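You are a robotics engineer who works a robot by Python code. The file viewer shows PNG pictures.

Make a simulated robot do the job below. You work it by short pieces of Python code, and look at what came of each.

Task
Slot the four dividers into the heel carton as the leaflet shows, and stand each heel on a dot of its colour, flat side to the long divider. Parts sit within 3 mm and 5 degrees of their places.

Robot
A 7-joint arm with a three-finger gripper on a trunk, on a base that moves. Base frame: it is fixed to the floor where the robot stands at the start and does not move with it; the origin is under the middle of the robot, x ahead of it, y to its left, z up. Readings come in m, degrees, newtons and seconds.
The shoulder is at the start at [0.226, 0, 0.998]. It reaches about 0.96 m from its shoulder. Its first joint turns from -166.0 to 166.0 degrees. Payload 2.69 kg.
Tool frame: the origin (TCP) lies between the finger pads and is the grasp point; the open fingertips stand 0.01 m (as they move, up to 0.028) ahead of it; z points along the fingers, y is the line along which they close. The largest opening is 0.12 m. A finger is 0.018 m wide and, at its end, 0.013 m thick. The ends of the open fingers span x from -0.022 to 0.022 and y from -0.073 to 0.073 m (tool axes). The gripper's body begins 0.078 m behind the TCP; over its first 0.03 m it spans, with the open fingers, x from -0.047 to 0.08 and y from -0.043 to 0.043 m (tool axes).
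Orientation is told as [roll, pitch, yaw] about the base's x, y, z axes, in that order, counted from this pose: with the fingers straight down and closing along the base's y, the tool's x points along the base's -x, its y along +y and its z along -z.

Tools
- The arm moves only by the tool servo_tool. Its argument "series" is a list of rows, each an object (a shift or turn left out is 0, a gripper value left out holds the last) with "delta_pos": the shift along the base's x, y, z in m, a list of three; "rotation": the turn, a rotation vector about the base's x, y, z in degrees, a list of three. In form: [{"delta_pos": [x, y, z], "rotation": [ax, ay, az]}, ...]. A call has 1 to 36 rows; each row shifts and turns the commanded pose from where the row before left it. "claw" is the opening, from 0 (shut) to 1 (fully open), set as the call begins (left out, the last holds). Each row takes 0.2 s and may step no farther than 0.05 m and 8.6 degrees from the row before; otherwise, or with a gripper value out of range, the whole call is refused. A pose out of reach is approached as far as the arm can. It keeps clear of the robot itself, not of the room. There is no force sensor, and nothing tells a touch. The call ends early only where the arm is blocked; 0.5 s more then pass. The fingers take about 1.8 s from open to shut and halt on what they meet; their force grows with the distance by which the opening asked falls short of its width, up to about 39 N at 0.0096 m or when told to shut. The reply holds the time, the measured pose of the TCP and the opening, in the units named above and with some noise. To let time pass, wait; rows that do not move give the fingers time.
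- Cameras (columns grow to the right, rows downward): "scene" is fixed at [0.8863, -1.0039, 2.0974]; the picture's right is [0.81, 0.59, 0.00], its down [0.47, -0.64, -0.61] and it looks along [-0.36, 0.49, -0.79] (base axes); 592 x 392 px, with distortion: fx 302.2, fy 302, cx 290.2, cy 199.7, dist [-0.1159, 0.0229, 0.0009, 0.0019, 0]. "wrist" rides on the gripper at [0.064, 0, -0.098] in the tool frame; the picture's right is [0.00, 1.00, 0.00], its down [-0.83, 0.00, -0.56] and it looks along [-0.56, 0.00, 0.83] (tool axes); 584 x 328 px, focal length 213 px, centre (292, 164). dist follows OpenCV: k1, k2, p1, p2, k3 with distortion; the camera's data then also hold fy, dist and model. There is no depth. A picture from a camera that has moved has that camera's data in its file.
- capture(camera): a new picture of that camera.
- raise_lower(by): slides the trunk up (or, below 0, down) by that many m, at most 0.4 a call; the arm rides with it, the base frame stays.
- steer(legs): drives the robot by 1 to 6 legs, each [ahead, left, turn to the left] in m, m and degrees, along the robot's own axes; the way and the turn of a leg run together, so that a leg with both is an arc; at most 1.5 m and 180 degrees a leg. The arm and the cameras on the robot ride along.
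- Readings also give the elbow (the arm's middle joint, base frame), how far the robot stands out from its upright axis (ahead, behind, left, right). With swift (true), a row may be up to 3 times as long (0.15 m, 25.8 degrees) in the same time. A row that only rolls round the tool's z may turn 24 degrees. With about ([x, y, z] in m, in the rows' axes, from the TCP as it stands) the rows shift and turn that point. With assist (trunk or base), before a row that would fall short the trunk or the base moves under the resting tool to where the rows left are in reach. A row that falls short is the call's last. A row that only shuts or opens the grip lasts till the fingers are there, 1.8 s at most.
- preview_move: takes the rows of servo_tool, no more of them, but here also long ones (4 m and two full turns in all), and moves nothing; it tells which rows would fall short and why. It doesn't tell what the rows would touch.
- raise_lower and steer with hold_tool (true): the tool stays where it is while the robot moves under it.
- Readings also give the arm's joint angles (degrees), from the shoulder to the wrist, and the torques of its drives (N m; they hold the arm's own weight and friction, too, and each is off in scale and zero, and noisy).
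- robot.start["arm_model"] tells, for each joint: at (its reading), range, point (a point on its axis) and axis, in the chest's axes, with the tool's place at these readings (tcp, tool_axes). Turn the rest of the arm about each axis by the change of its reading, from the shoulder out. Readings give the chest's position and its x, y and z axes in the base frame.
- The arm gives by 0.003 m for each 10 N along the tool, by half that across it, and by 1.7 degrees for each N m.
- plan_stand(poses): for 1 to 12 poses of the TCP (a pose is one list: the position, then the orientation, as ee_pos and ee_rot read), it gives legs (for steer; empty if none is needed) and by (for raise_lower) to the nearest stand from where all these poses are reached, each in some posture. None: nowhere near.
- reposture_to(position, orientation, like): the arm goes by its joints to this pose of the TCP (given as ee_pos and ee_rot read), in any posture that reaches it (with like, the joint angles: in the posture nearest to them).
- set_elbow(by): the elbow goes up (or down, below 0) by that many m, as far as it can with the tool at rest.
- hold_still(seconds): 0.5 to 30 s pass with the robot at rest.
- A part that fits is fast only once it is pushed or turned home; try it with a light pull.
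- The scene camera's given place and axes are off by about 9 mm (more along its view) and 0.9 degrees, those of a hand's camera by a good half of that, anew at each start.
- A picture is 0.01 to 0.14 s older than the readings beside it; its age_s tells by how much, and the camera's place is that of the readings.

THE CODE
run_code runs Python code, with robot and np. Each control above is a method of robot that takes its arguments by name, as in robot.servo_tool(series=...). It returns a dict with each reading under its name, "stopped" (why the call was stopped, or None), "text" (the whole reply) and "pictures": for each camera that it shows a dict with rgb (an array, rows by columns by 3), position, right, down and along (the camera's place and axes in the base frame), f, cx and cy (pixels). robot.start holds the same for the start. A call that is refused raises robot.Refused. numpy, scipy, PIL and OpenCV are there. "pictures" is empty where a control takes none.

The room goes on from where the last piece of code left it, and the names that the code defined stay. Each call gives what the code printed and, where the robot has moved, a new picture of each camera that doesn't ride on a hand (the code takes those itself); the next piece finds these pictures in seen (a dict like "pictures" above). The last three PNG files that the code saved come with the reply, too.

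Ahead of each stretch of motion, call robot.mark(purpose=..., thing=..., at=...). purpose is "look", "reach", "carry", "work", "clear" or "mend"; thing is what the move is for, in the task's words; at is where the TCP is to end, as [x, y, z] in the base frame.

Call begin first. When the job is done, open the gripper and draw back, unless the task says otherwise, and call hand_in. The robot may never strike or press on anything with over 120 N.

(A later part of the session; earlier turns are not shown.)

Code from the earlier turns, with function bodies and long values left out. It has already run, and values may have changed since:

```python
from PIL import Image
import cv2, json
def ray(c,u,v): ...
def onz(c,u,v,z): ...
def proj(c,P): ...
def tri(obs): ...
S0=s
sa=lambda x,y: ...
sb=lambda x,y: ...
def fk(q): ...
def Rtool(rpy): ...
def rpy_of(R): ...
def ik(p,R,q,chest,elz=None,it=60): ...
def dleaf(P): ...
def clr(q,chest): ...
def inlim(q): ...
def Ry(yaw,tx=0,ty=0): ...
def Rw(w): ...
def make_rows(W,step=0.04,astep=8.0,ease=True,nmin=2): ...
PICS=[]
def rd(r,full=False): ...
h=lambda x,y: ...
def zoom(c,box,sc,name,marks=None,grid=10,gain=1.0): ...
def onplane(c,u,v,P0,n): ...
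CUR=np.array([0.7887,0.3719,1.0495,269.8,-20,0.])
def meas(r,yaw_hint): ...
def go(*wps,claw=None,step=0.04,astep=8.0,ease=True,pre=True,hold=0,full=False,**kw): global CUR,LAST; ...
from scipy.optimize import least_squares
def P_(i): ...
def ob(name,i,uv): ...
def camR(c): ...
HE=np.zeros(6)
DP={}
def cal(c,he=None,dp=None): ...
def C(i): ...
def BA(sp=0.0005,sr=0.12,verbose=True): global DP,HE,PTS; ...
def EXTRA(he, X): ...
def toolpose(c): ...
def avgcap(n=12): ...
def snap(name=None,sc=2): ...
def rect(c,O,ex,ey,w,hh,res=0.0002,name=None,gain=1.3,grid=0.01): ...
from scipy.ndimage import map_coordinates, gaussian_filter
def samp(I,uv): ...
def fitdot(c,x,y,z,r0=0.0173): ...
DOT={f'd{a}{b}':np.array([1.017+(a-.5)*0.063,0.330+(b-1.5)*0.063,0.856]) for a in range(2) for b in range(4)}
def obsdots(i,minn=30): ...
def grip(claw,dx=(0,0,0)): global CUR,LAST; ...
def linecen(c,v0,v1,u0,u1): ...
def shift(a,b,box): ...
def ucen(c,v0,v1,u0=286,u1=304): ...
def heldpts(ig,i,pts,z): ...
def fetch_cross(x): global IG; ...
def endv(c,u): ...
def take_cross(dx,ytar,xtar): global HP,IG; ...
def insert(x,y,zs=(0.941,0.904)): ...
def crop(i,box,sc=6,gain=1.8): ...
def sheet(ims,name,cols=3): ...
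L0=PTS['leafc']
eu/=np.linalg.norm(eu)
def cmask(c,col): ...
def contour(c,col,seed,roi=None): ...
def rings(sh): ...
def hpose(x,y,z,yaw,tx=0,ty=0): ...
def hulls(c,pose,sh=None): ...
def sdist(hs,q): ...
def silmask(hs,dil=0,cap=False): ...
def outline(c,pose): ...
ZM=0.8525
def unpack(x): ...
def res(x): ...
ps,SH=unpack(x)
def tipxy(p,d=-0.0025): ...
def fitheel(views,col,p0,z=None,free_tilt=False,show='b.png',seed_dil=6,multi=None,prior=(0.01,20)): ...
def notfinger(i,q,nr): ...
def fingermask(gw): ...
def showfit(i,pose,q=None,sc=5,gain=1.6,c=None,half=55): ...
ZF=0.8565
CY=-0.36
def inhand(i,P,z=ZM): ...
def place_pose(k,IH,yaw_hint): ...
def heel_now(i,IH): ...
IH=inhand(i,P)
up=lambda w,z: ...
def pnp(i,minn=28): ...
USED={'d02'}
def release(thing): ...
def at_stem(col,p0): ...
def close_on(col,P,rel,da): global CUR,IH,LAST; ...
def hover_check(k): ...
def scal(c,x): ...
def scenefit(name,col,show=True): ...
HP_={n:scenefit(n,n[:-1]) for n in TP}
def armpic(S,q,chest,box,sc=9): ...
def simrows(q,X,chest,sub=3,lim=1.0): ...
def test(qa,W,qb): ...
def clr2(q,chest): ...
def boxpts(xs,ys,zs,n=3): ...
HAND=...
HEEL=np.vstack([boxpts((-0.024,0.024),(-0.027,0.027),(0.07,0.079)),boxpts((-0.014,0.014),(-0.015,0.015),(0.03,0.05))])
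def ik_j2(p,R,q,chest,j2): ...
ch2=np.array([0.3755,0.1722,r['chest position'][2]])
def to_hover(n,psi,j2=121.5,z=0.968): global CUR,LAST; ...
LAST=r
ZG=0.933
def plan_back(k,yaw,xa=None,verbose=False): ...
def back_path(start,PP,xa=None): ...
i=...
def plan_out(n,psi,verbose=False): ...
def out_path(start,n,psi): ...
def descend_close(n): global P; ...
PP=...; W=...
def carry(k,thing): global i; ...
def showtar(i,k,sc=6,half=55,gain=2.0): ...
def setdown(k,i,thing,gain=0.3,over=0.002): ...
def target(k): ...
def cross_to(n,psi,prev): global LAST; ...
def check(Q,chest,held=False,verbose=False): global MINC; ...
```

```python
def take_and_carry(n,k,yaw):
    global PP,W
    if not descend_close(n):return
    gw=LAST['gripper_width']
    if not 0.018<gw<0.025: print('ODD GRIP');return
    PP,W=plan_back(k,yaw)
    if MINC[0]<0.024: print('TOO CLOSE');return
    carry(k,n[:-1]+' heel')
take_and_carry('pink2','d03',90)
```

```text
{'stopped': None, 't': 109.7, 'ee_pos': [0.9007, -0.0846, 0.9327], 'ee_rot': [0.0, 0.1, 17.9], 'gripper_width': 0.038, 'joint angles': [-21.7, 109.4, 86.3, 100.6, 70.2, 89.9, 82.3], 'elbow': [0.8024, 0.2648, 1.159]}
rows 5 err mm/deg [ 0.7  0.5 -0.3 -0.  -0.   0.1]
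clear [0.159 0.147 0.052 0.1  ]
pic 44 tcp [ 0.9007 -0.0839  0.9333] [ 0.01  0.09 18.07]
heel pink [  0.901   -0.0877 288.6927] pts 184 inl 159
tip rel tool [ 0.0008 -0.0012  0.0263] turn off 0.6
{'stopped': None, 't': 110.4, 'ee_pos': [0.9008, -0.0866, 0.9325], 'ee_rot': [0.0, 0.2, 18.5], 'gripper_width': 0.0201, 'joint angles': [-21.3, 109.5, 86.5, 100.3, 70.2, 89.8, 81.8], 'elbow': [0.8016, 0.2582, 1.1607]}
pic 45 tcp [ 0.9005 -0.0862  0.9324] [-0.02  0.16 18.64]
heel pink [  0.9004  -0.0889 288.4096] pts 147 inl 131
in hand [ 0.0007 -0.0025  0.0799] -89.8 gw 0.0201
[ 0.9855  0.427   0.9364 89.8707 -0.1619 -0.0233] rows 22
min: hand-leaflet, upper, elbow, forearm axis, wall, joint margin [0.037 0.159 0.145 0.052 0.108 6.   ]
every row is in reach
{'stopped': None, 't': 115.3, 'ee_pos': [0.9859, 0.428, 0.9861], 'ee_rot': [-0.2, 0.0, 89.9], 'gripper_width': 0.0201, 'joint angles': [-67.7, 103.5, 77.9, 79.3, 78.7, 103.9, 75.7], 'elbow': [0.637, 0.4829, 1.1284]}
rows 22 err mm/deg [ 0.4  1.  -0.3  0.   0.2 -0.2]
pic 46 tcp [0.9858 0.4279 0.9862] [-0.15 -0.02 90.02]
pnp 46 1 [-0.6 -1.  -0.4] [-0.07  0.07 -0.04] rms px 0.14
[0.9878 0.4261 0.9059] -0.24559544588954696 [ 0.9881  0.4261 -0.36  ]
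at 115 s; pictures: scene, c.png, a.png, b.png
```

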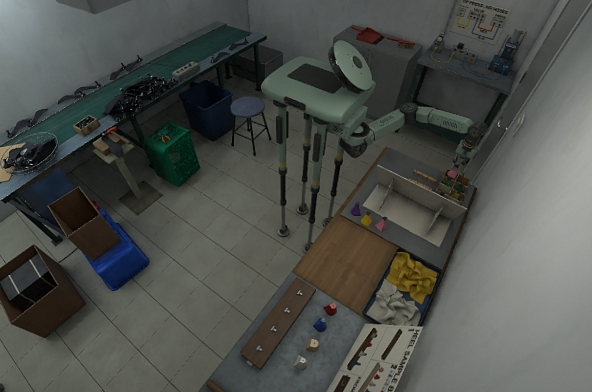

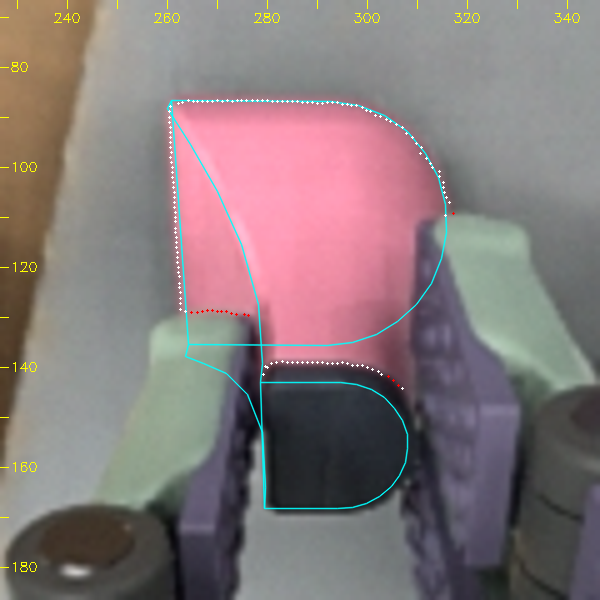

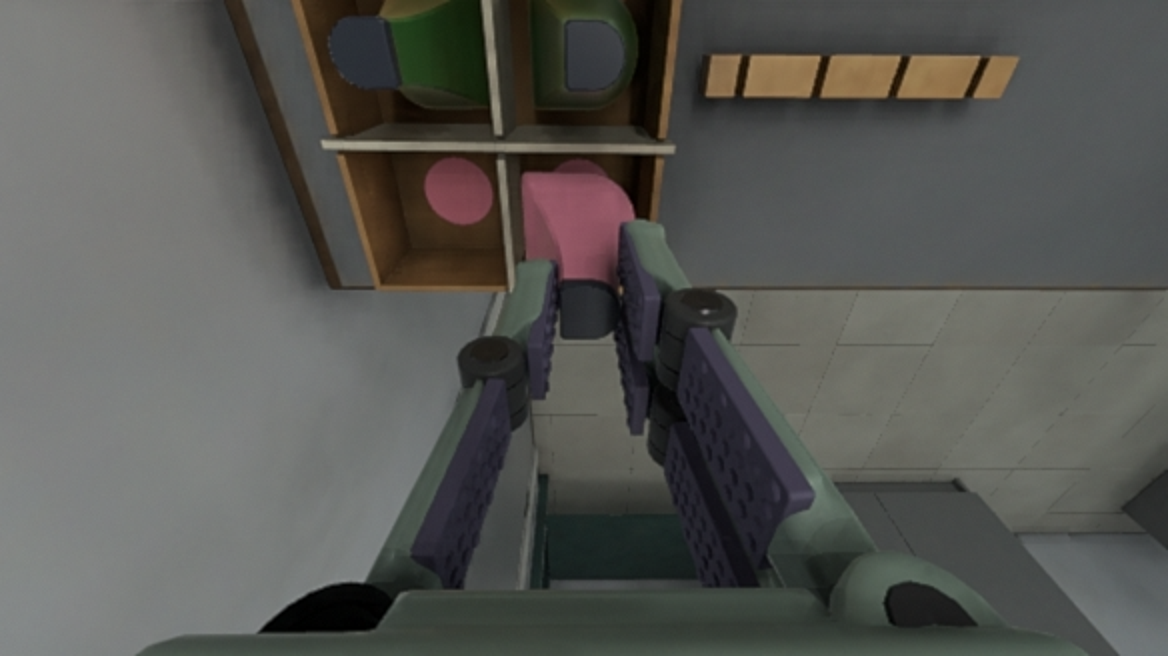

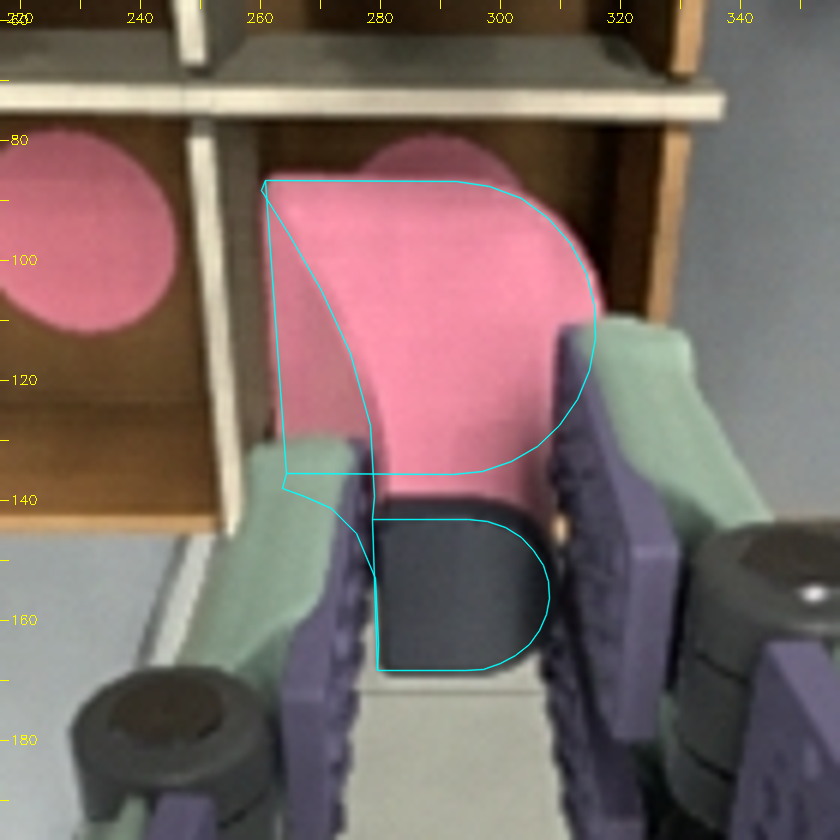

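```python
S=robot.capture(camera='scene')['pictures']['scene']
print('leaflet shift px',[shift(S0,S,b) for b in [(368,157,390,177),(455,200,475,220),(358,196,374,208)]])
setdown('d03',i,'pink heel')
sheet([showtar(46,'d12'),showtar(46,'d02')],'c.png',2)
```

```text
leaflet shift px [(array([-0.06,  0.31]), 0.922), (array([0.02, 0.12]), 0.992), (array([ 0.17, -0.16]), 0.996)]
corr [-0.5234 -0.118 ] -0.11440455411045036 -0.049410606324363116
{'stopped': None, 't': 116.6, 'ee_pos': [0.9855, 0.4265, 0.9356], 'ee_rot': [-0.2, 0.0, 89.9], 'gripper_width': 0.0201, 'joint angles': [-68.8, 99.7, 80.7, 82.9, 81.4, 100.2, 74.5], 'elbow': [0.6358, 0.4895, 1.1032]}
rows 6 err mm/deg [ 0.5 -0.4  0.9  0.1  0.2 -0.2]
[0.81, 15.76, -7.2, -0.88, -0.04, -0.15, 0.03]
pic 47 tcp [0.9855 0.4272 0.9365] [-0.18  0.02 89.97]
pnp 47 1 [-0.2 -0.3 -0.2] [-0.02  0.02 -0.01] rms px 0.05
heel at [0.988  0.4261 0.8564] -0.28 err mm [-0.1  0.1] tilt [-0.13 -0.13]
at 117 s; pictures: scene, a.png, b.png, c.png
```

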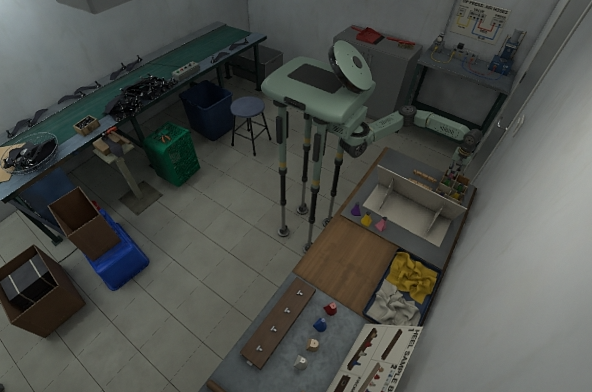

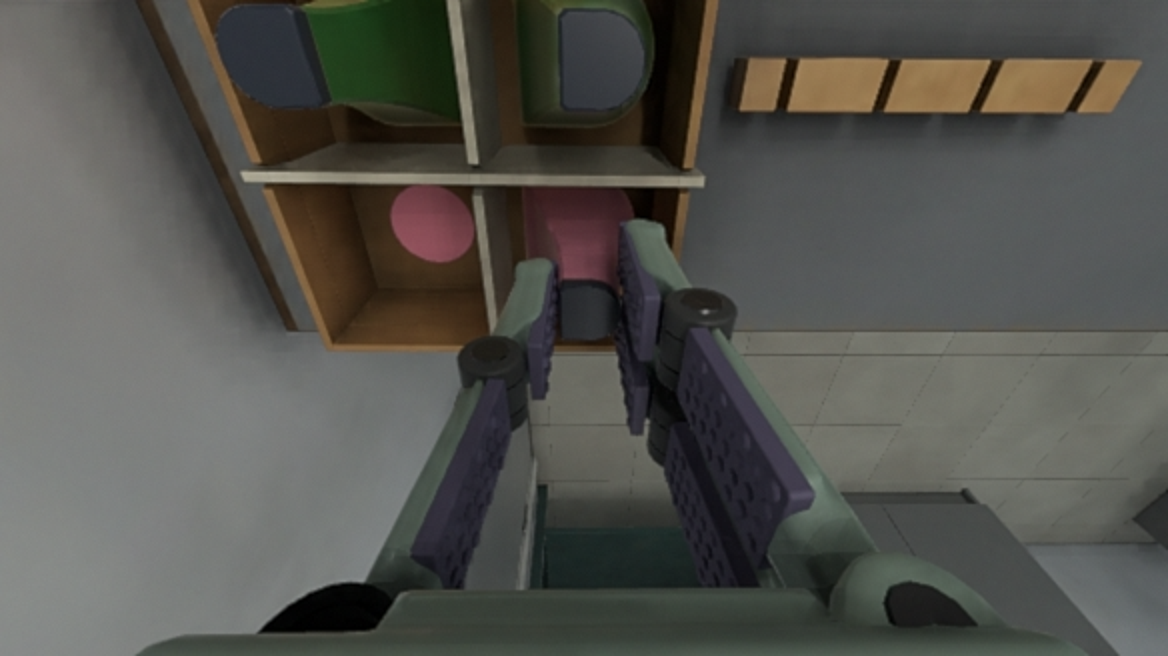

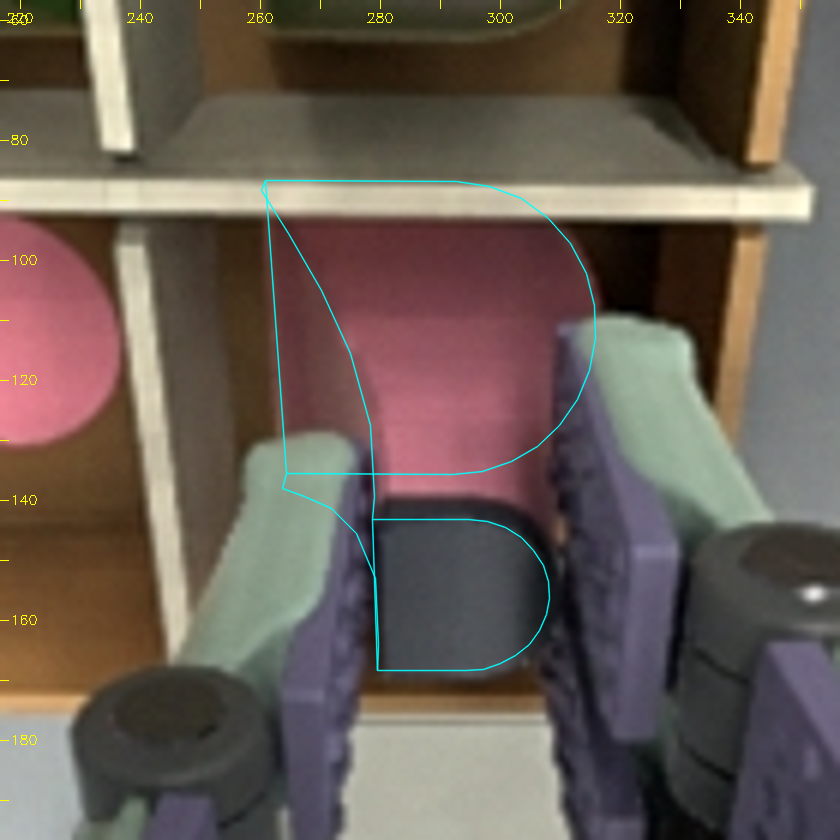

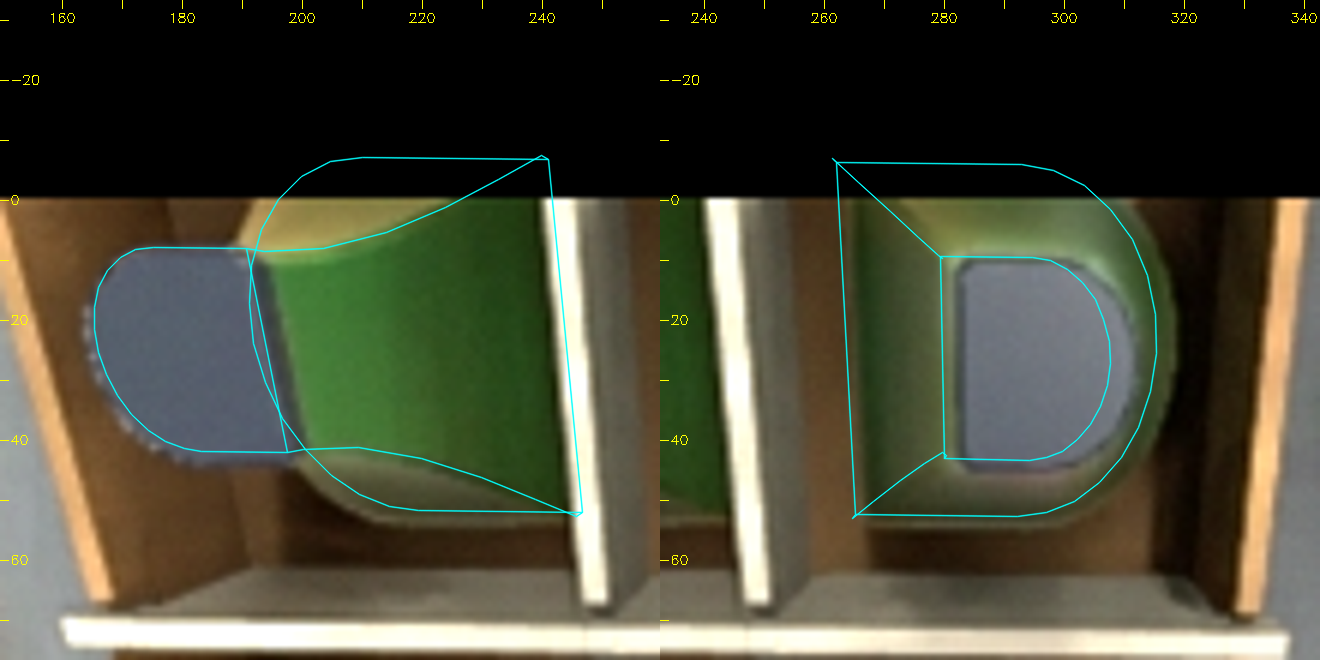

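```python
CEN=np.array([1.0197,0.3298]);ZR=0.9022
def cxy(a,b,yaw=CY,cen=None):
    cen=CEN if cen is None else cen;c_,s_=np.cos(np.radians(yaw)),np.sin(np.radians(yaw));a=np.asarray(a,float);b=np.asarray(b,float)
    return np.stack([cen[0]+c_*a-s_*b,cen[1]+s_*a+c_*b],-1)
# lines: (axis, offset, z)   axis 0: runs along y at x=offset
LN={'wn':[0,-0.0656,0.9021],'wf':[0,0.0656,0.9021],'L':[0,-0.0003,0.9025],'e0':[1,-0.1296,0.9021],'e3':[1,0.1296,0.9021],'c1':[1,-0.0639,0.9025],'c2':[1,0,0.9025],'c3':[1,0.0639,0.9025]}
def ridgepts(i,names=None):
    c=C(i);I=c['rgb'].astype(float).mean(2);fm=cv2.dilate(fingermask(P_(i).get('gw',0.12)),np.ones((9,9),np.uint8));out=[]
    for n,(ax,off,z) in LN.items():
        if names and n not in names:continue
        ts=np.arange(-0.122,0.123,0.004) if ax==0 else np.arange(-0.058,0.059,0.004)
        for t in ts:
            if (ax==0 and min(abs(t-k) for k in(-0.064,0,0.064))<0.008) or (ax==1 and abs(t)<0.007):continue
            s_=np.linspace(-0.004,0.004,81);xy=cxy(off+s_,np.full(81,t)) if ax==0 else cxy(np.full(81,t),off+s_)
            uv=proj(c,np.c_[xy,np.full(81,z)])
            if uv.min()<1 or uv[:,0].max()>582 or uv[:,1].max()>292 or fm[uv[:,1].astype(int),uv[:,0].astype(int)].any():continue
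            g=map_coordinates(I,[uv[:,1],uv[:,0]],order=3,prefilter=False);d=np.gradient(g);a,b=np.argmax(d),np.argmin(d)
            if not(24<=b-a<=40) or min(d[a],-d[b])<0.8:continue
            w1=np.clip(d-0.6*d[a],0,None)*(np.abs(np.arange(81)-a)<9);w2=np.clip(-d+0.6*d[b],0,None)*(np.abs(np.arange(81)-b)<9)
            m=((w1@np.arange(81))/w1.sum()+(w2@np.arange(81))/w2.sum())/2
            out.append((n,np.array([np.interp(m,np.arange(81),uv[:,0]),np.interp(m,np.arange(81),uv[:,1])])))
    return out
def tocar(P):
    c_,s_=np.cos(np.radians(CY)),np.sin(np.radians(CY));d=np.atleast_2d(P)[:,:2]-CEN;return np.c_[c_*d[:,0]+s_*d[:,1],-s_*d[:,0]+c_*d[:,1]]
def backz(c,uv,z):
    d=np.c_[(uv[:,0]-c['cx'])/c['f'],(uv[:,1]-c['cy'])/c['f'],np.ones(len(uv))]@camR(c).T;return c['position']+d*((z-c['position'][2])/d[:,2])[:,None]
for i in (13,18,22,23,26,27,30,31,36,37,41,42,46,47):
    rp=ridgepts(i,['wn','wf','L','e0','e3'] if i<20 else None);o_={}
    for n in LN:
        uv=np.array([u for k,u in rp if k==n])
        if len(uv)>3: o_[n]=(round(float(np.median(tocar(backz(C(i),uv,LN[n][2]))[:,LN[n][0]]))*1e3,1),len(uv))
    print(i,o_)
print({k:(tocar(PTS[k])[0]*1e3).round(1).tolist() for k in DOT})
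```

```text
13 {'wn': (-65.7, 19), 'L': (-0.4, 48), 'e0': (-129.5, 11), 'e3': (129.7, 21)}
18 {'wn': (-65.8, 19), 'L': (-0.3, 50), 'e0': (-129.5, 23)}
22 {'wn': (-65.4, 11), 'L': (0.1, 48), 'e0': (-129.5, 20), 'c2': (-0.1, 23), 'c3': (64.0, 23)}
23 {'wn': (-65.4, 14), 'L': (0.2, 37), 'e0': (-129.2, 22), 'c1': (-63.9, 9), 'c2': (-0.3, 22), 'c3': (63.7, 17)}
26 {'wn': (-65.8, 15), 'wf': (65.3, 32), 'L': (-0.2, 19), 'c2': (0.1, 26), 'c3': (64.1, 12)}
27 {'wn': (-65.9, 9), 'wf': (65.6, 29), 'L': (-0.0, 15), 'c2': (0.2, 26), 'c3': (64.3, 9)}
30 {'wn': (-65.8, 21), 'wf': (65.3, 20), 'L': (-0.1, 15), 'c1': (-63.5, 26), 'c3': (64.1, 7)}
31 {'wn': (-65.9, 19), 'wf': (65.2, 13), 'L': (-0.4, 10), 'e3': (130.1, 5), 'c1': (-63.4, 26), 'c2': (0.3, 4), 'c3': (64.3, 10)}
36 {'wn': (-65.9, 5), 'wf': (65.4, 15), 'L': (-0.2, 11), 'e0': (-129.1, 26), 'c1': (-63.1, 12), 'c2': (0.4, 6)}
37 {'wn': (-65.6, 14), 'wf': (65.4, 22), 'L': (0.3, 22), 'e0': (-129.0, 26), 'c1': (-63.1, 9)}
41 {'wn': (-65.8, 17), 'wf': (65.5, 19), 'L': (-0.1, 14), 'c2': (0.2, 26)}
42 {'wn': (-65.5, 12), 'wf': (65.2, 13), 'L': (-0.0, 10), 'c2': (-0.1, 26)}
46 {'wn': (-65.6, 15), 'wf': (65.3, 21), 'L': (-0.0, 20), 'c3': (64.4, 26)}
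47 {'wn': (-65.8, 10), 'wf': (65.0, 20), 'L': (-0.4, 15), 'c3': (64.3, 26)}
{'d00': [-32.1, -95.7], 'd01': [-32.0, -32.0], 'd02': [-32.0, 32.1], 'd03': [-32.0, 96.1], 'd10': [31.8, -95.7], 'd11': [31.9, -31.9], 'd12': [32.2, 32.0], 'd13': [32.0, 96.0]}
at 117 s; pictures: none, as the robot has not moved
```

```python
def rectcar(i,a0,b0,w,hh,z,res=0.000125,gain=2.2):
    c=C(i);nx,ny=int(w/res),int(hh/res);gx,gy=np.meshgrid(a0+np.arange(nx)*res,b0+hh-np.arange(ny)*res)
    xy=cxy(gx,gy);uv=proj(c,np.c_[xy.reshape(-1,2),np.full(nx*ny,z)]).reshape(ny,nx,2).astype(np.float32)
    I=np.clip(cv2.remap(c['rgb'],uv[...,0],uv[...,1],cv2.INTER_CUBIC)*float(gain),0,255).astype(np.uint8)
    for k in range(-140,141,2):
        px=int(round((k*1e-3-a0)/res));py=int(round((b0+hh-k*1e-3)/res));L=14 if k%10==0 else 6
        if 0<=px<nx:
            cv2.line(I,(px,0),(px,L),(255,255,0),1)
            if k%10==0:cv2.putText(I,str(k),(px-12,28),0,0.45,(255,255,0),1)
        if 0<=py<ny:
            cv2.line(I,(0,py),(L,py),(255,255,0),1)
            if k%10==0:cv2.putText(I,str(k),(16,py+4),0,0.45,(255,255,0),1)
    return I
def cell(i,k,z,gain=2.2):
    a=(-0.068,0.0)[int(k[1])];b=(int(k[2])-2)*0.0639-0.002;return rectcar(i,a,b,0.068,0.068,z,gain=gain)
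sheet([cell(46,'d02',ZF+0.004,3),cell(47,'d02',ZF+0.004,3),cell(42,'d11',ZF+0.004),cell(46,'d02',0.9297),cell(47,'d02',0.9297),cell(42,'d11',0.9297)],'a.png',3)
# the leaflet's plan
lyaw=np.radians(-1.1);ex=np.array([np.cos(lyaw),np.sin(lyaw),0])
I=[rect(C(i),L0+ex*0.145+eu*0.105,-ex,-eu,0.14,0.08,0.0001,gain=g,grid=0) for i,g in ((0,1.8),(24,3))]
Image.fromarray(np.vstack(I)).save('b.png')
```

```text
at 117 s; pictures: a.png, b.png
```

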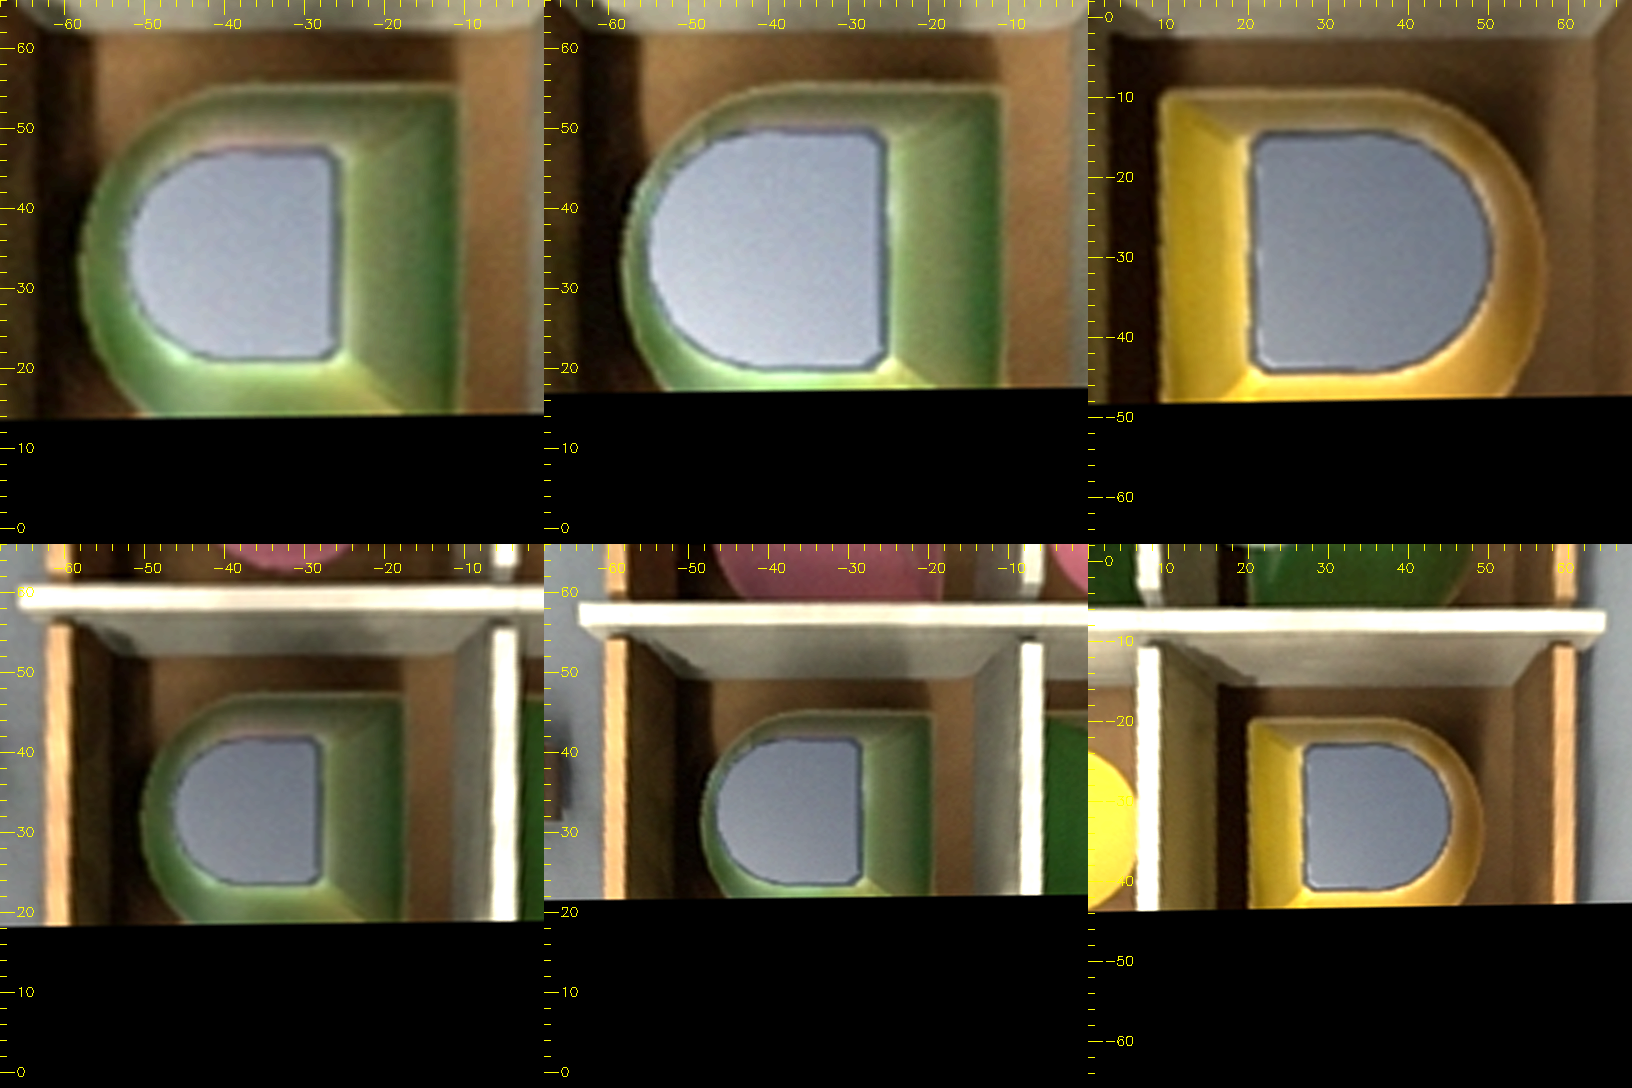

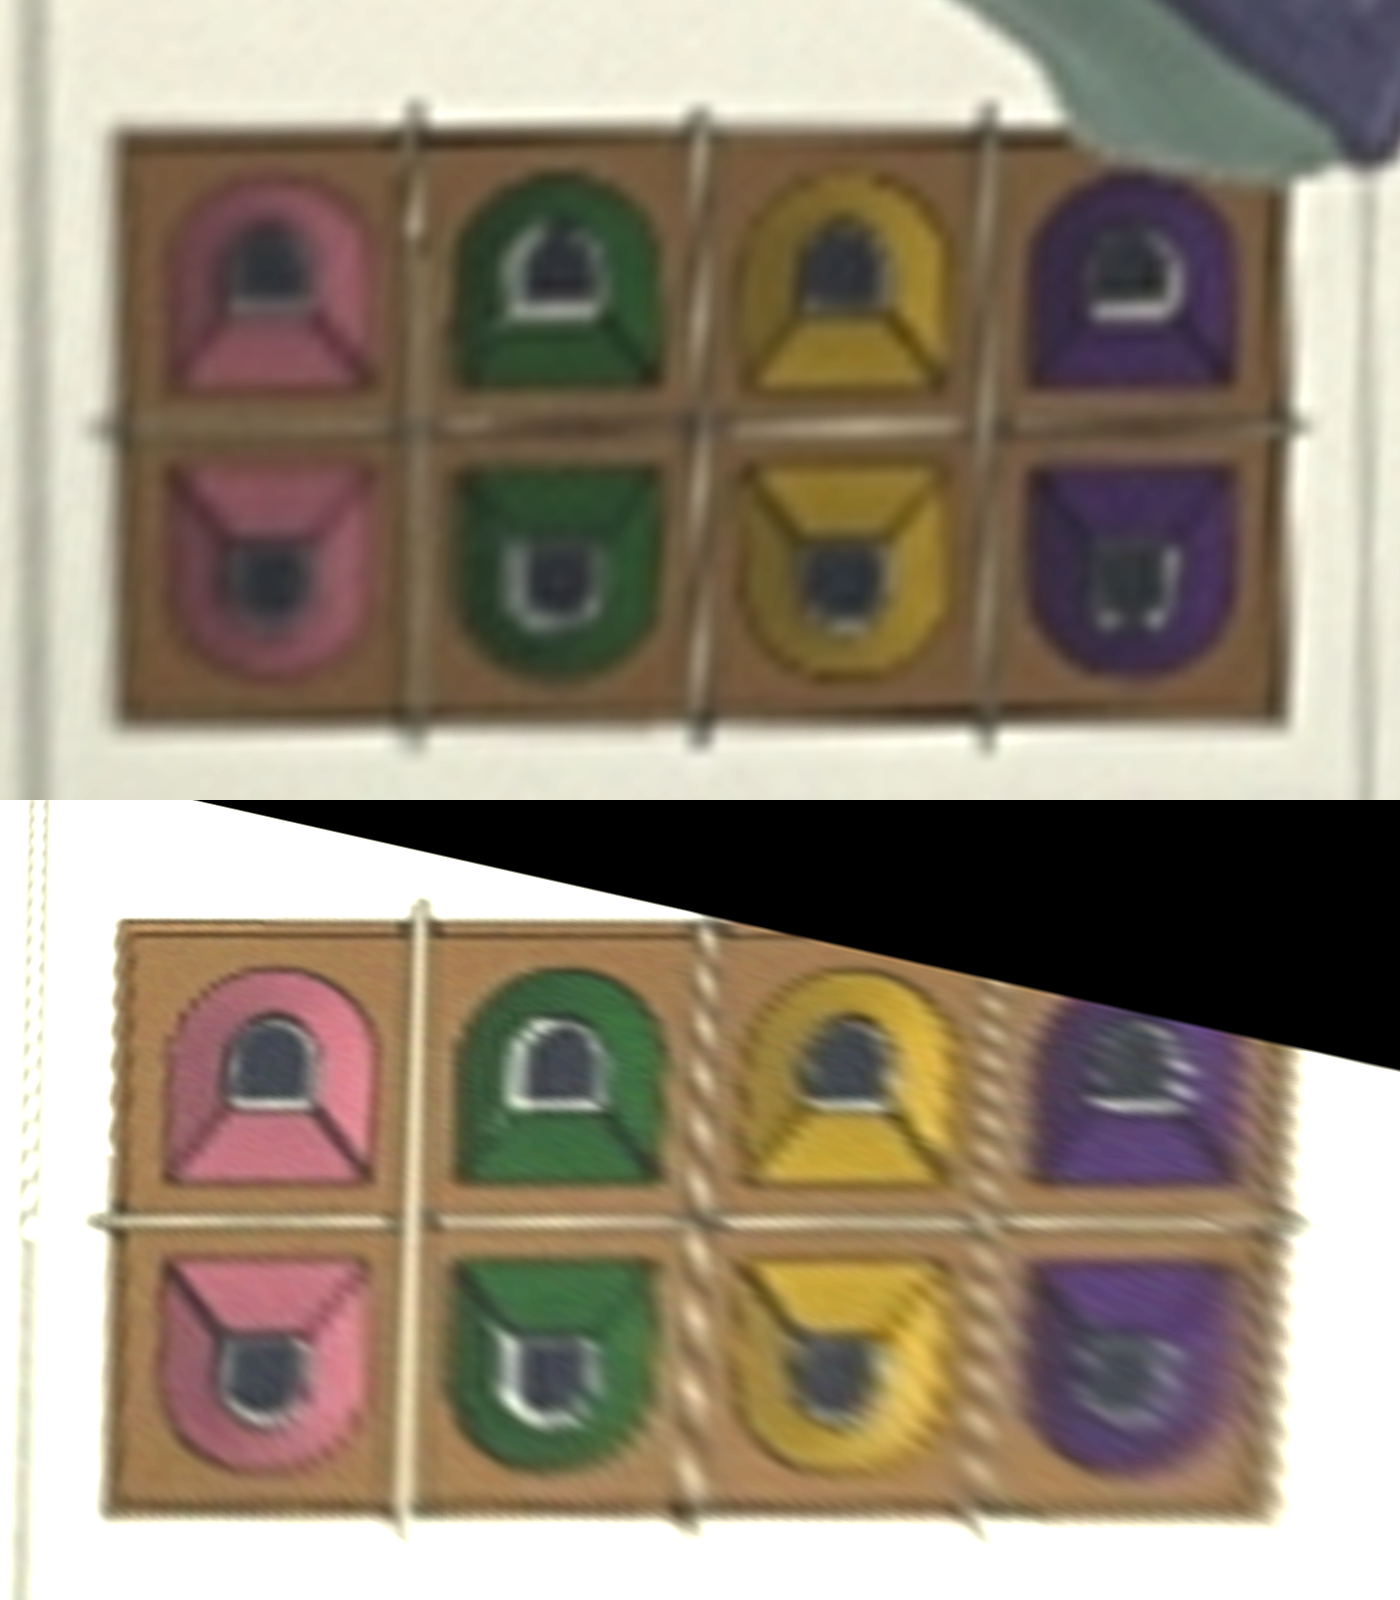

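```python
release('pink heel');c=snap();j=len(PICS)-1;pnp(j)
sheet([cell(47,'d03',ZF+0.004),cell(j,'d03',ZF+0.004),cell(47,'d03',0.9297),cell(j,'d03',0.9297)],'a.png',2)
print('heel tip',shift(PICS[47],PICS[j],(283,132,303,175)),'flat edge',shift(PICS[47],PICS[j],(256,96,270,124)),'carton',shift(PICS[47],PICS[j],(225,75,255,105)),shift(PICS[47],PICS[j],(335,75,360,105)))
sheet([cell(46,'d12',0.9297),cell(47,'d12',0.9297),cell(37,'d11',0.9297),cell(37,'d00',0.9297)],'b.png',2)
```

```text
{'stopped': None, 't': 117.4, 'ee_pos': [0.9864, 0.4264, 0.936], 'ee_rot': [-0.1, 0.1, 89.8], 'gripper_width': 0.0378, 'joint angles': [-68.8, 99.6, 80.8, 83.1, 81.5, 100.0, 74.3], 'elbow': [0.6351, 0.4888, 1.1012]}
pic 48 tcp [0.9862 0.4269 0.9362] [-0.13  0.06 90.  ]
pnp 48 1 [-0.8 -1.1 -0.6] [-0.05  0.06 -0.04] rms px 0.13
heel tip (array([1.54, 2.84]), 0.955) flat edge (array([0.2 , 0.82]), 0.959) carton (array([0.03, 2.32]), 0.994) (array([1.32, 2.38]), 0.994)
at 117 s; pictures: scene, a.png, b.png
```

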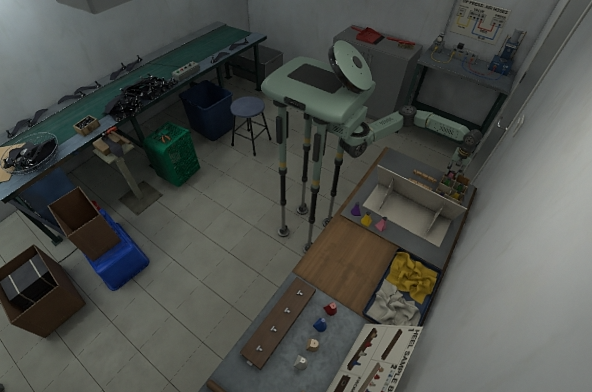

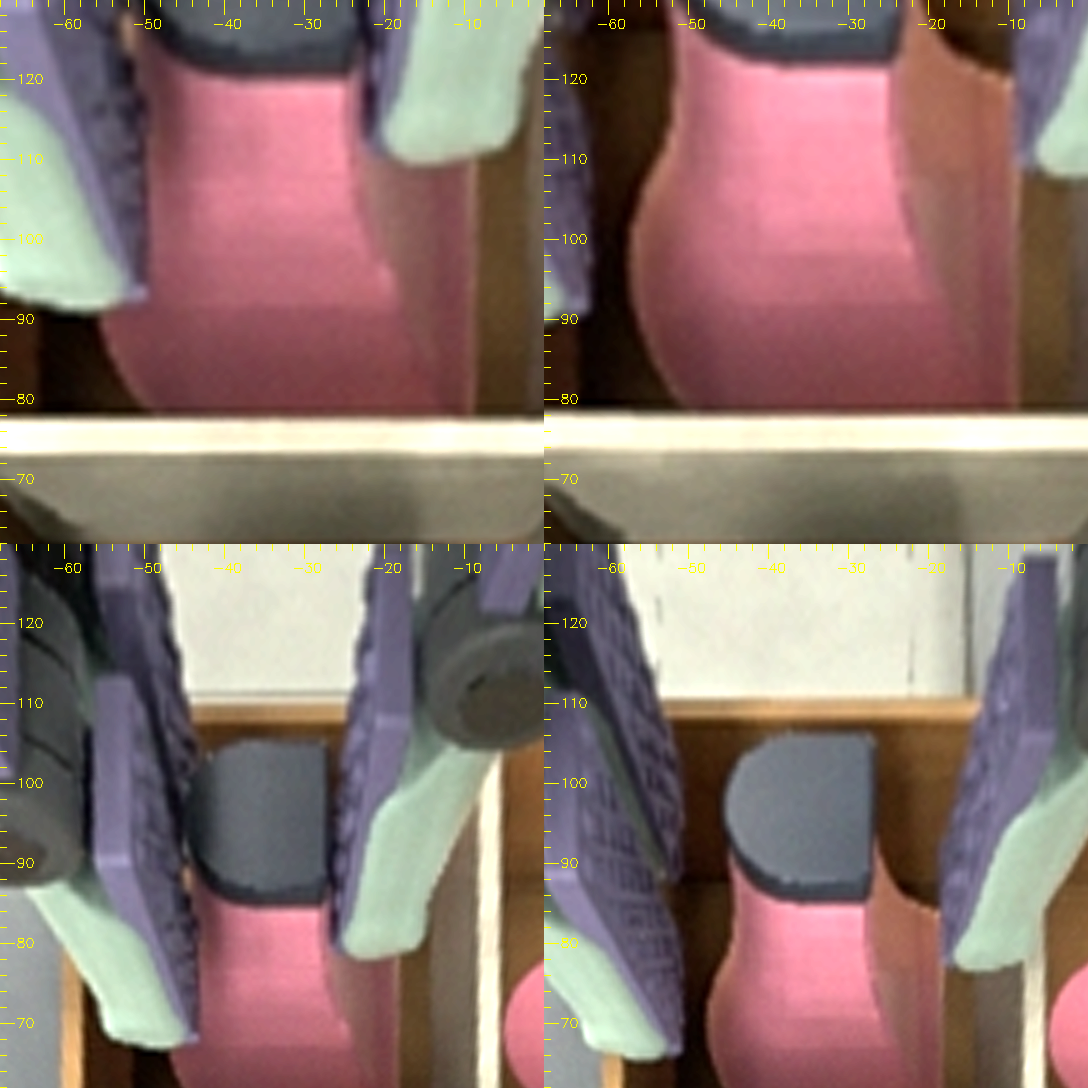

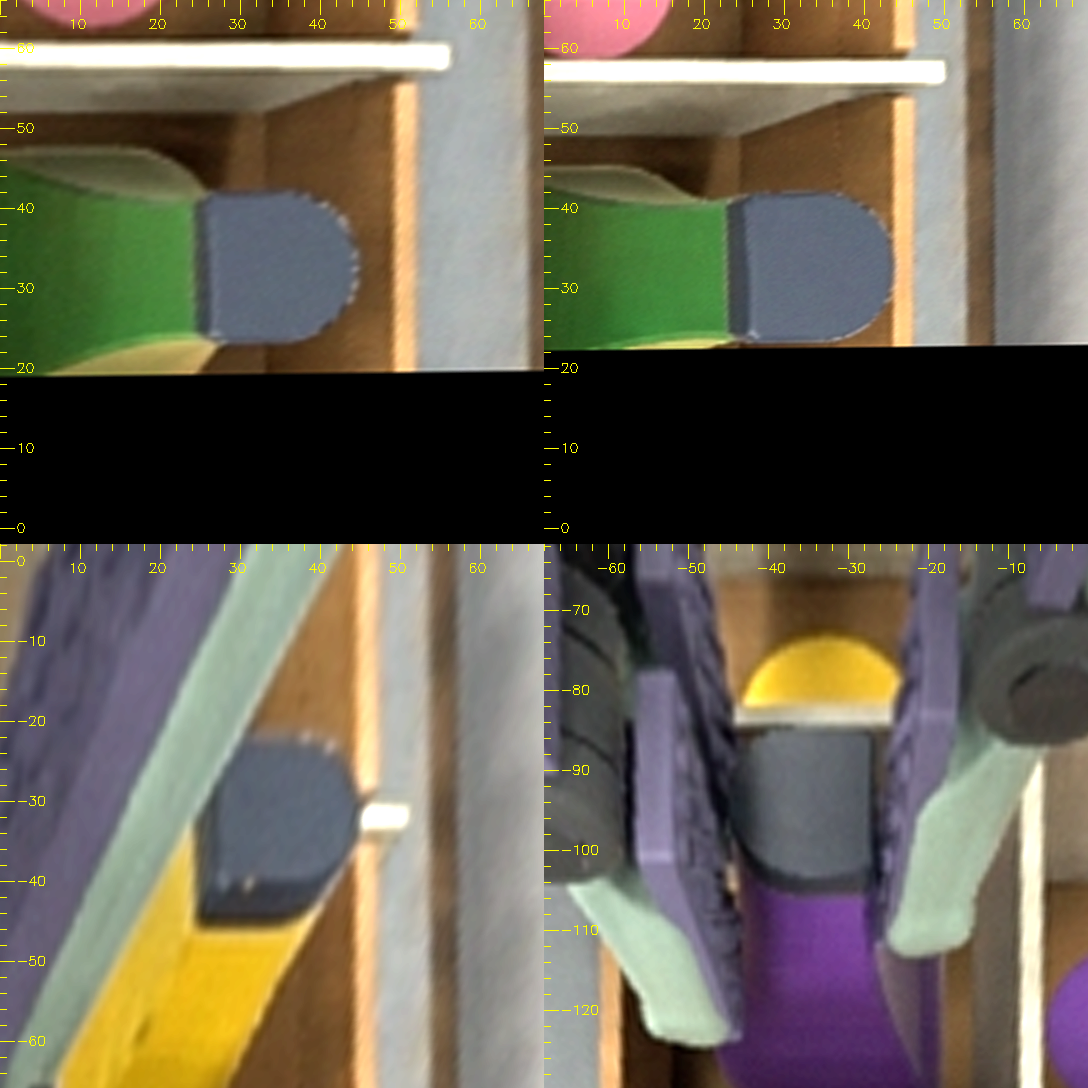

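```python
SH_old={k:np.copy(v) for k,v in SH.items()}
g=np.array([1,1,0.755,0.475,0.23,0.06,0,0])
SH=dict(w=(9.2+(22.5-9.2)*g)*1e-3,f=(6.5+(23.9-6.5)*g)*1e-3,b=(-12.1+(-23.9+12.1)*g)*1e-3,k=0.97,z=np.array([0,5,14,25,38,53,68.2,73.2])*1e-3)
truth={'d02':(-34.3,32.7),'d11':(33.25,-31.9),'d00':(-33,-94),'d12':(32.3,32.7),'d03':(-33,96.9)}
for k,ig,ip,col,p0 in [('d02',25,27,'green',[0.8643,0.2158,33.8]),('d11',29,31,'yellow',[0.8374,0.4511,196.8]),('d00',35,37,'purple',[0.9814,-0.0801,337]),('d12',40,42,'green',[1.0613,-0.0778,156.5]),('d03',45,47,'pink',[0.9004,-0.0889,288.4])]:
    Pq=fitheel([ig],col,p0,show=None);t,R,yw=heel_now(ip,inhand(ig,Pq));m=tocar(t)[0]*1e3;print(k,m.round(1),'seen',truth[k],'diff',(np.array(truth[k])-m).round(1),round(yw,1))
```

```text
heel green [ 0.8637  0.2161 33.3487] pts 151 inl 111
d02 [-33.5  31.8] seen (-34.3, 32.7) diff [-0.8  0.9] -1.0
heel yellow [  0.8373   0.4516 197.6894] pts 136 inl 112
d11 [ 33.1 -32. ] seen (33.25, -31.9) diff [0.1 0.1] -179.2
heel purple [  0.9812  -0.0796 336.5569] pts 153 inl 116
d00 [-32.5 -94.2] seen (-33, -94) diff [-0.5  0.2] -0.7
heel green [  1.0614  -0.0774 157.4996] pts 138 inl 124
d12 [32.9 32. ] seen (32.3, 32.7) diff [-0.6  0.7] -179.3
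heel pink [  0.9007  -0.0884 288.1807] pts 147 inl 133
d03 [-32.7  96.5] seen (-33, 96.9) diff [-0.3  0.4] -0.5
at 117 s; pictures: none, as the robot has not moved
```

```python
def target(k):
    P=PTS[k];return np.array([P[0],P[1],(180 if k[1]=='1' else 0)+CY])
_inh=inhand
def inhand(i,P,z=ZM):
    t,R=_inh(i,P,z);return t+[-0.00045,0.0004,0],R
gw_=np.r_[cxy(-0.0343,0.0327),-0.8];t=tipxy(gw_,-0.0026)
robot.mark(purpose='mend',thing='green heel',at=[t[0],t[1],0.937])
p=CUR.copy()
r=go(up(p,0.962),[p[0],p[1]-0.014,0.974,p[3]],[t[0],t[1]+0.014,0.974,89.4],[t[0]-0.0004,t[1],0.962,89.4],[t[0]-0.0004,t[1],0.937,89.4],step=0.02)
c=snap('a.png');j=len(PICS)-1
def edgepose(i,verbose=True):
    DP.pop(i,None);rp=ridgepts(i)
    LO={'wn':-0.0657,'wf':0.0654,'L':-0.0001,'e0':-0.1294,'e3':0.1297,'c1':-0.0636,'c2':0.0,'c3':0.0641}
    uv=np.array([u for k,u in rp]);ax=np.array([LN[k][0] for k,u in rp]);of=np.array([LO[k] for k,u in rp]);zz=np.array([LN[k][2] for k,u in rp])
    def res(dp):
        q=tocar(backz(cal(P_(i),HE,dp),uv,zz));return np.r_[(q[np.arange(len(q)),ax]-of)/0.0006,dp[:3]/0.0006,dp[3:]/np.radians(0.12)]
    s_=least_squares(res,np.zeros(6),x_scale=1e-3,loss='cauchy');DP[i]=s_.x
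    if verbose:print('edges',i,len(uv),(ax==0).sum(),(s_.x[:3]*1e3).round(1),np.degrees(s_.x[3:]).round(2),'med mm',(np.median(np.abs(s_.fun[:-6]))*0.6).round(2))
edgepose(j)
sheet([cell(j,'d02',ZF+0.004,3),cell(j,'d02',0.9297)],'b.png',2)
tt=c['r']['ee_pos']+DP[j][:3];print('TCP in carton frame',tocar(tt)*1e3,tt[2])
```

```text
{'stopped': None, 't': 119.5, 'ee_pos': [0.982, 0.3628, 0.9365], 'ee_rot': [0.1, 0.0, 89.4], 'gripper_width': 0.0378, 'joint angles': [-66.6, 100.4, 80.4, 89.9, 79.5, 99.6, 65.5], 'elbow': [0.6486, 0.4825, 1.1059]}
rows 8 err mm/deg [-0.6  0.  -0.5  0.   0.   0.1]
pic 49 tcp [0.9826 0.3629 0.9372] [ 0.08  0.09 89.5 ]
edges 49 77 39 [-0.1 -0.7 -0.1] [0.01 0.06 0.09] med mm 0.08
TCP in carton frame [[-37.3831  32.1495]] 0.9370564961587665
at 119 s; pictures: scene, a.png, b.png
```

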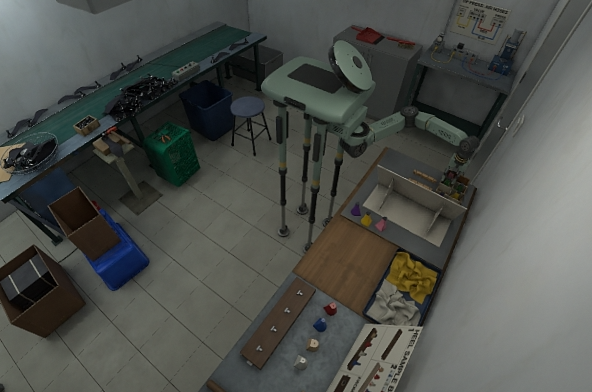

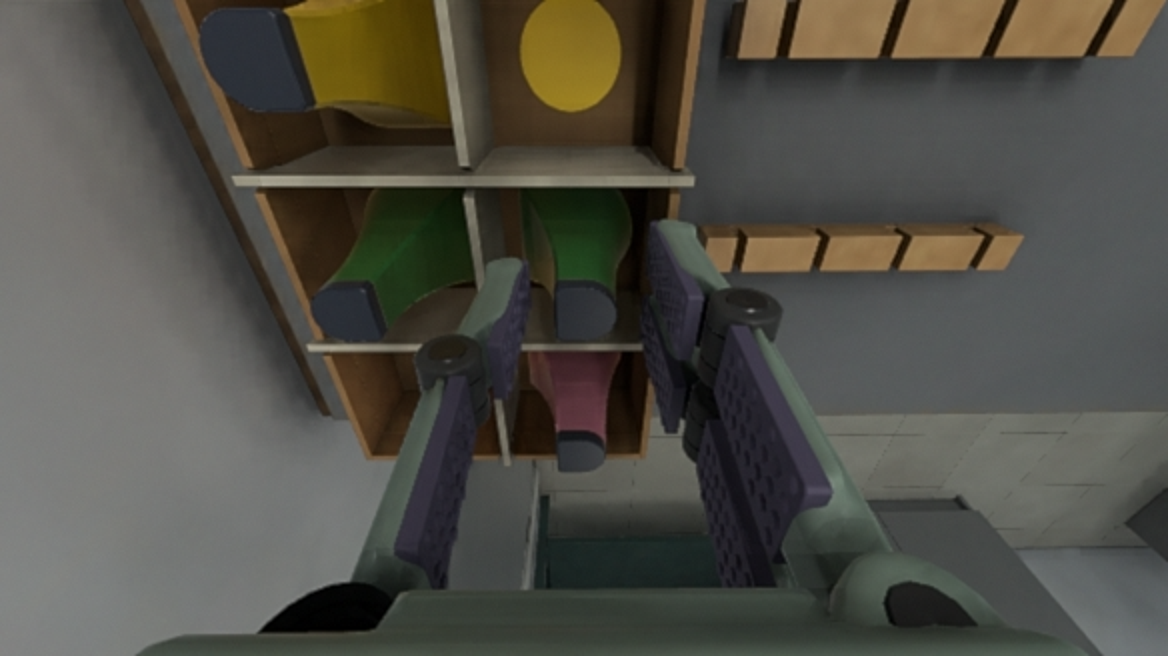

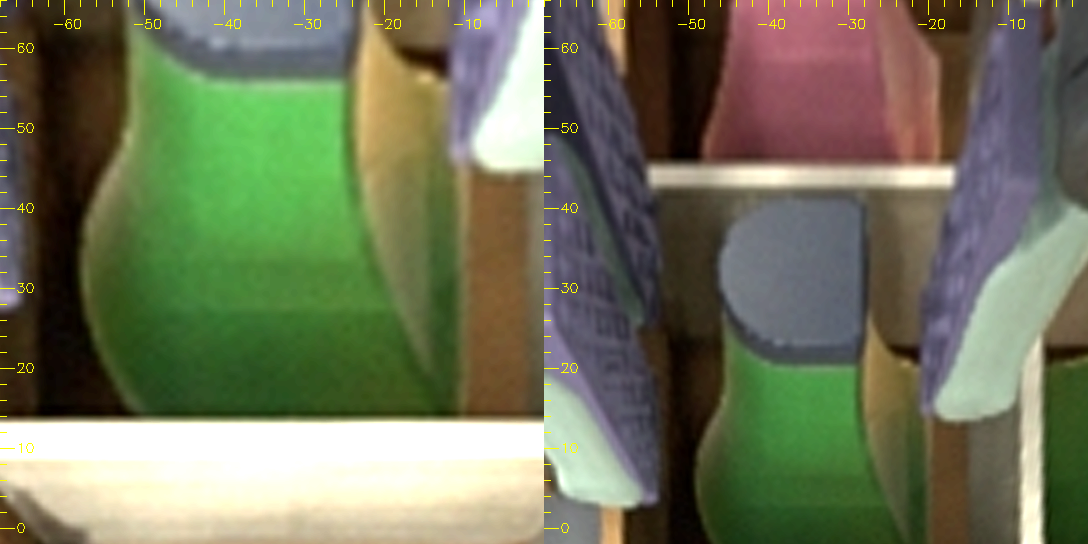

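```python
robot.mark(purpose='mend',thing='green heel',at=[CUR[0]+0.0028,CUR[1],0.936])
grip(0.0,(0.0008,0,0));p=CUR.copy()
r=go([p[0]+0.001,p[1],p[2]+0.004,89.6],[p[0]+0.002,p[1],p[2]-0.0015,89.7],step=0.003,ease=False)
c=snap('a.png');j=len(PICS)-1;edgepose(j)
sheet([cell(j,'d02',ZF+0.004,3),cell(j,'d02',0.9297)],'b.png',2)
```

```text
{'stopped': None, 't': 120.4, 'ee_pos': [0.9838, 0.3618, 0.9374], 'ee_rot': [0.1, 0.0, 89.4], 'gripper_width': 0.0204, 'joint angles': [-66.4, 100.4, 80.4, 89.6, 79.5, 99.6, 65.5], 'elbow': [0.6484, 0.4812, 1.1058]}
{'stopped': None, 't': 121.5, 'ee_pos': [0.9861, 0.3613, 0.9372], 'ee_rot': [0.1, 0.0, 89.4], 'gripper_width': 0.0204, 'joint angles': [-66.0, 100.4, 80.5, 89.1, 79.6, 99.5, 65.6], 'elbow': [0.6512, 0.4774, 1.1061]}
rows 4 err mm/deg [ 0.7 -1.5  1.7 -0.3  0.   0.1]
pic 50 tcp [0.9858 0.3614 0.9373] [ 0.06  0.03 89.56]
edges 50 78 44 [ 0.2 -0.2 -0.4] [-0.    0.03  0.13] med mm 0.06
at 121 s; pictures: scene, a.png, b.png
```

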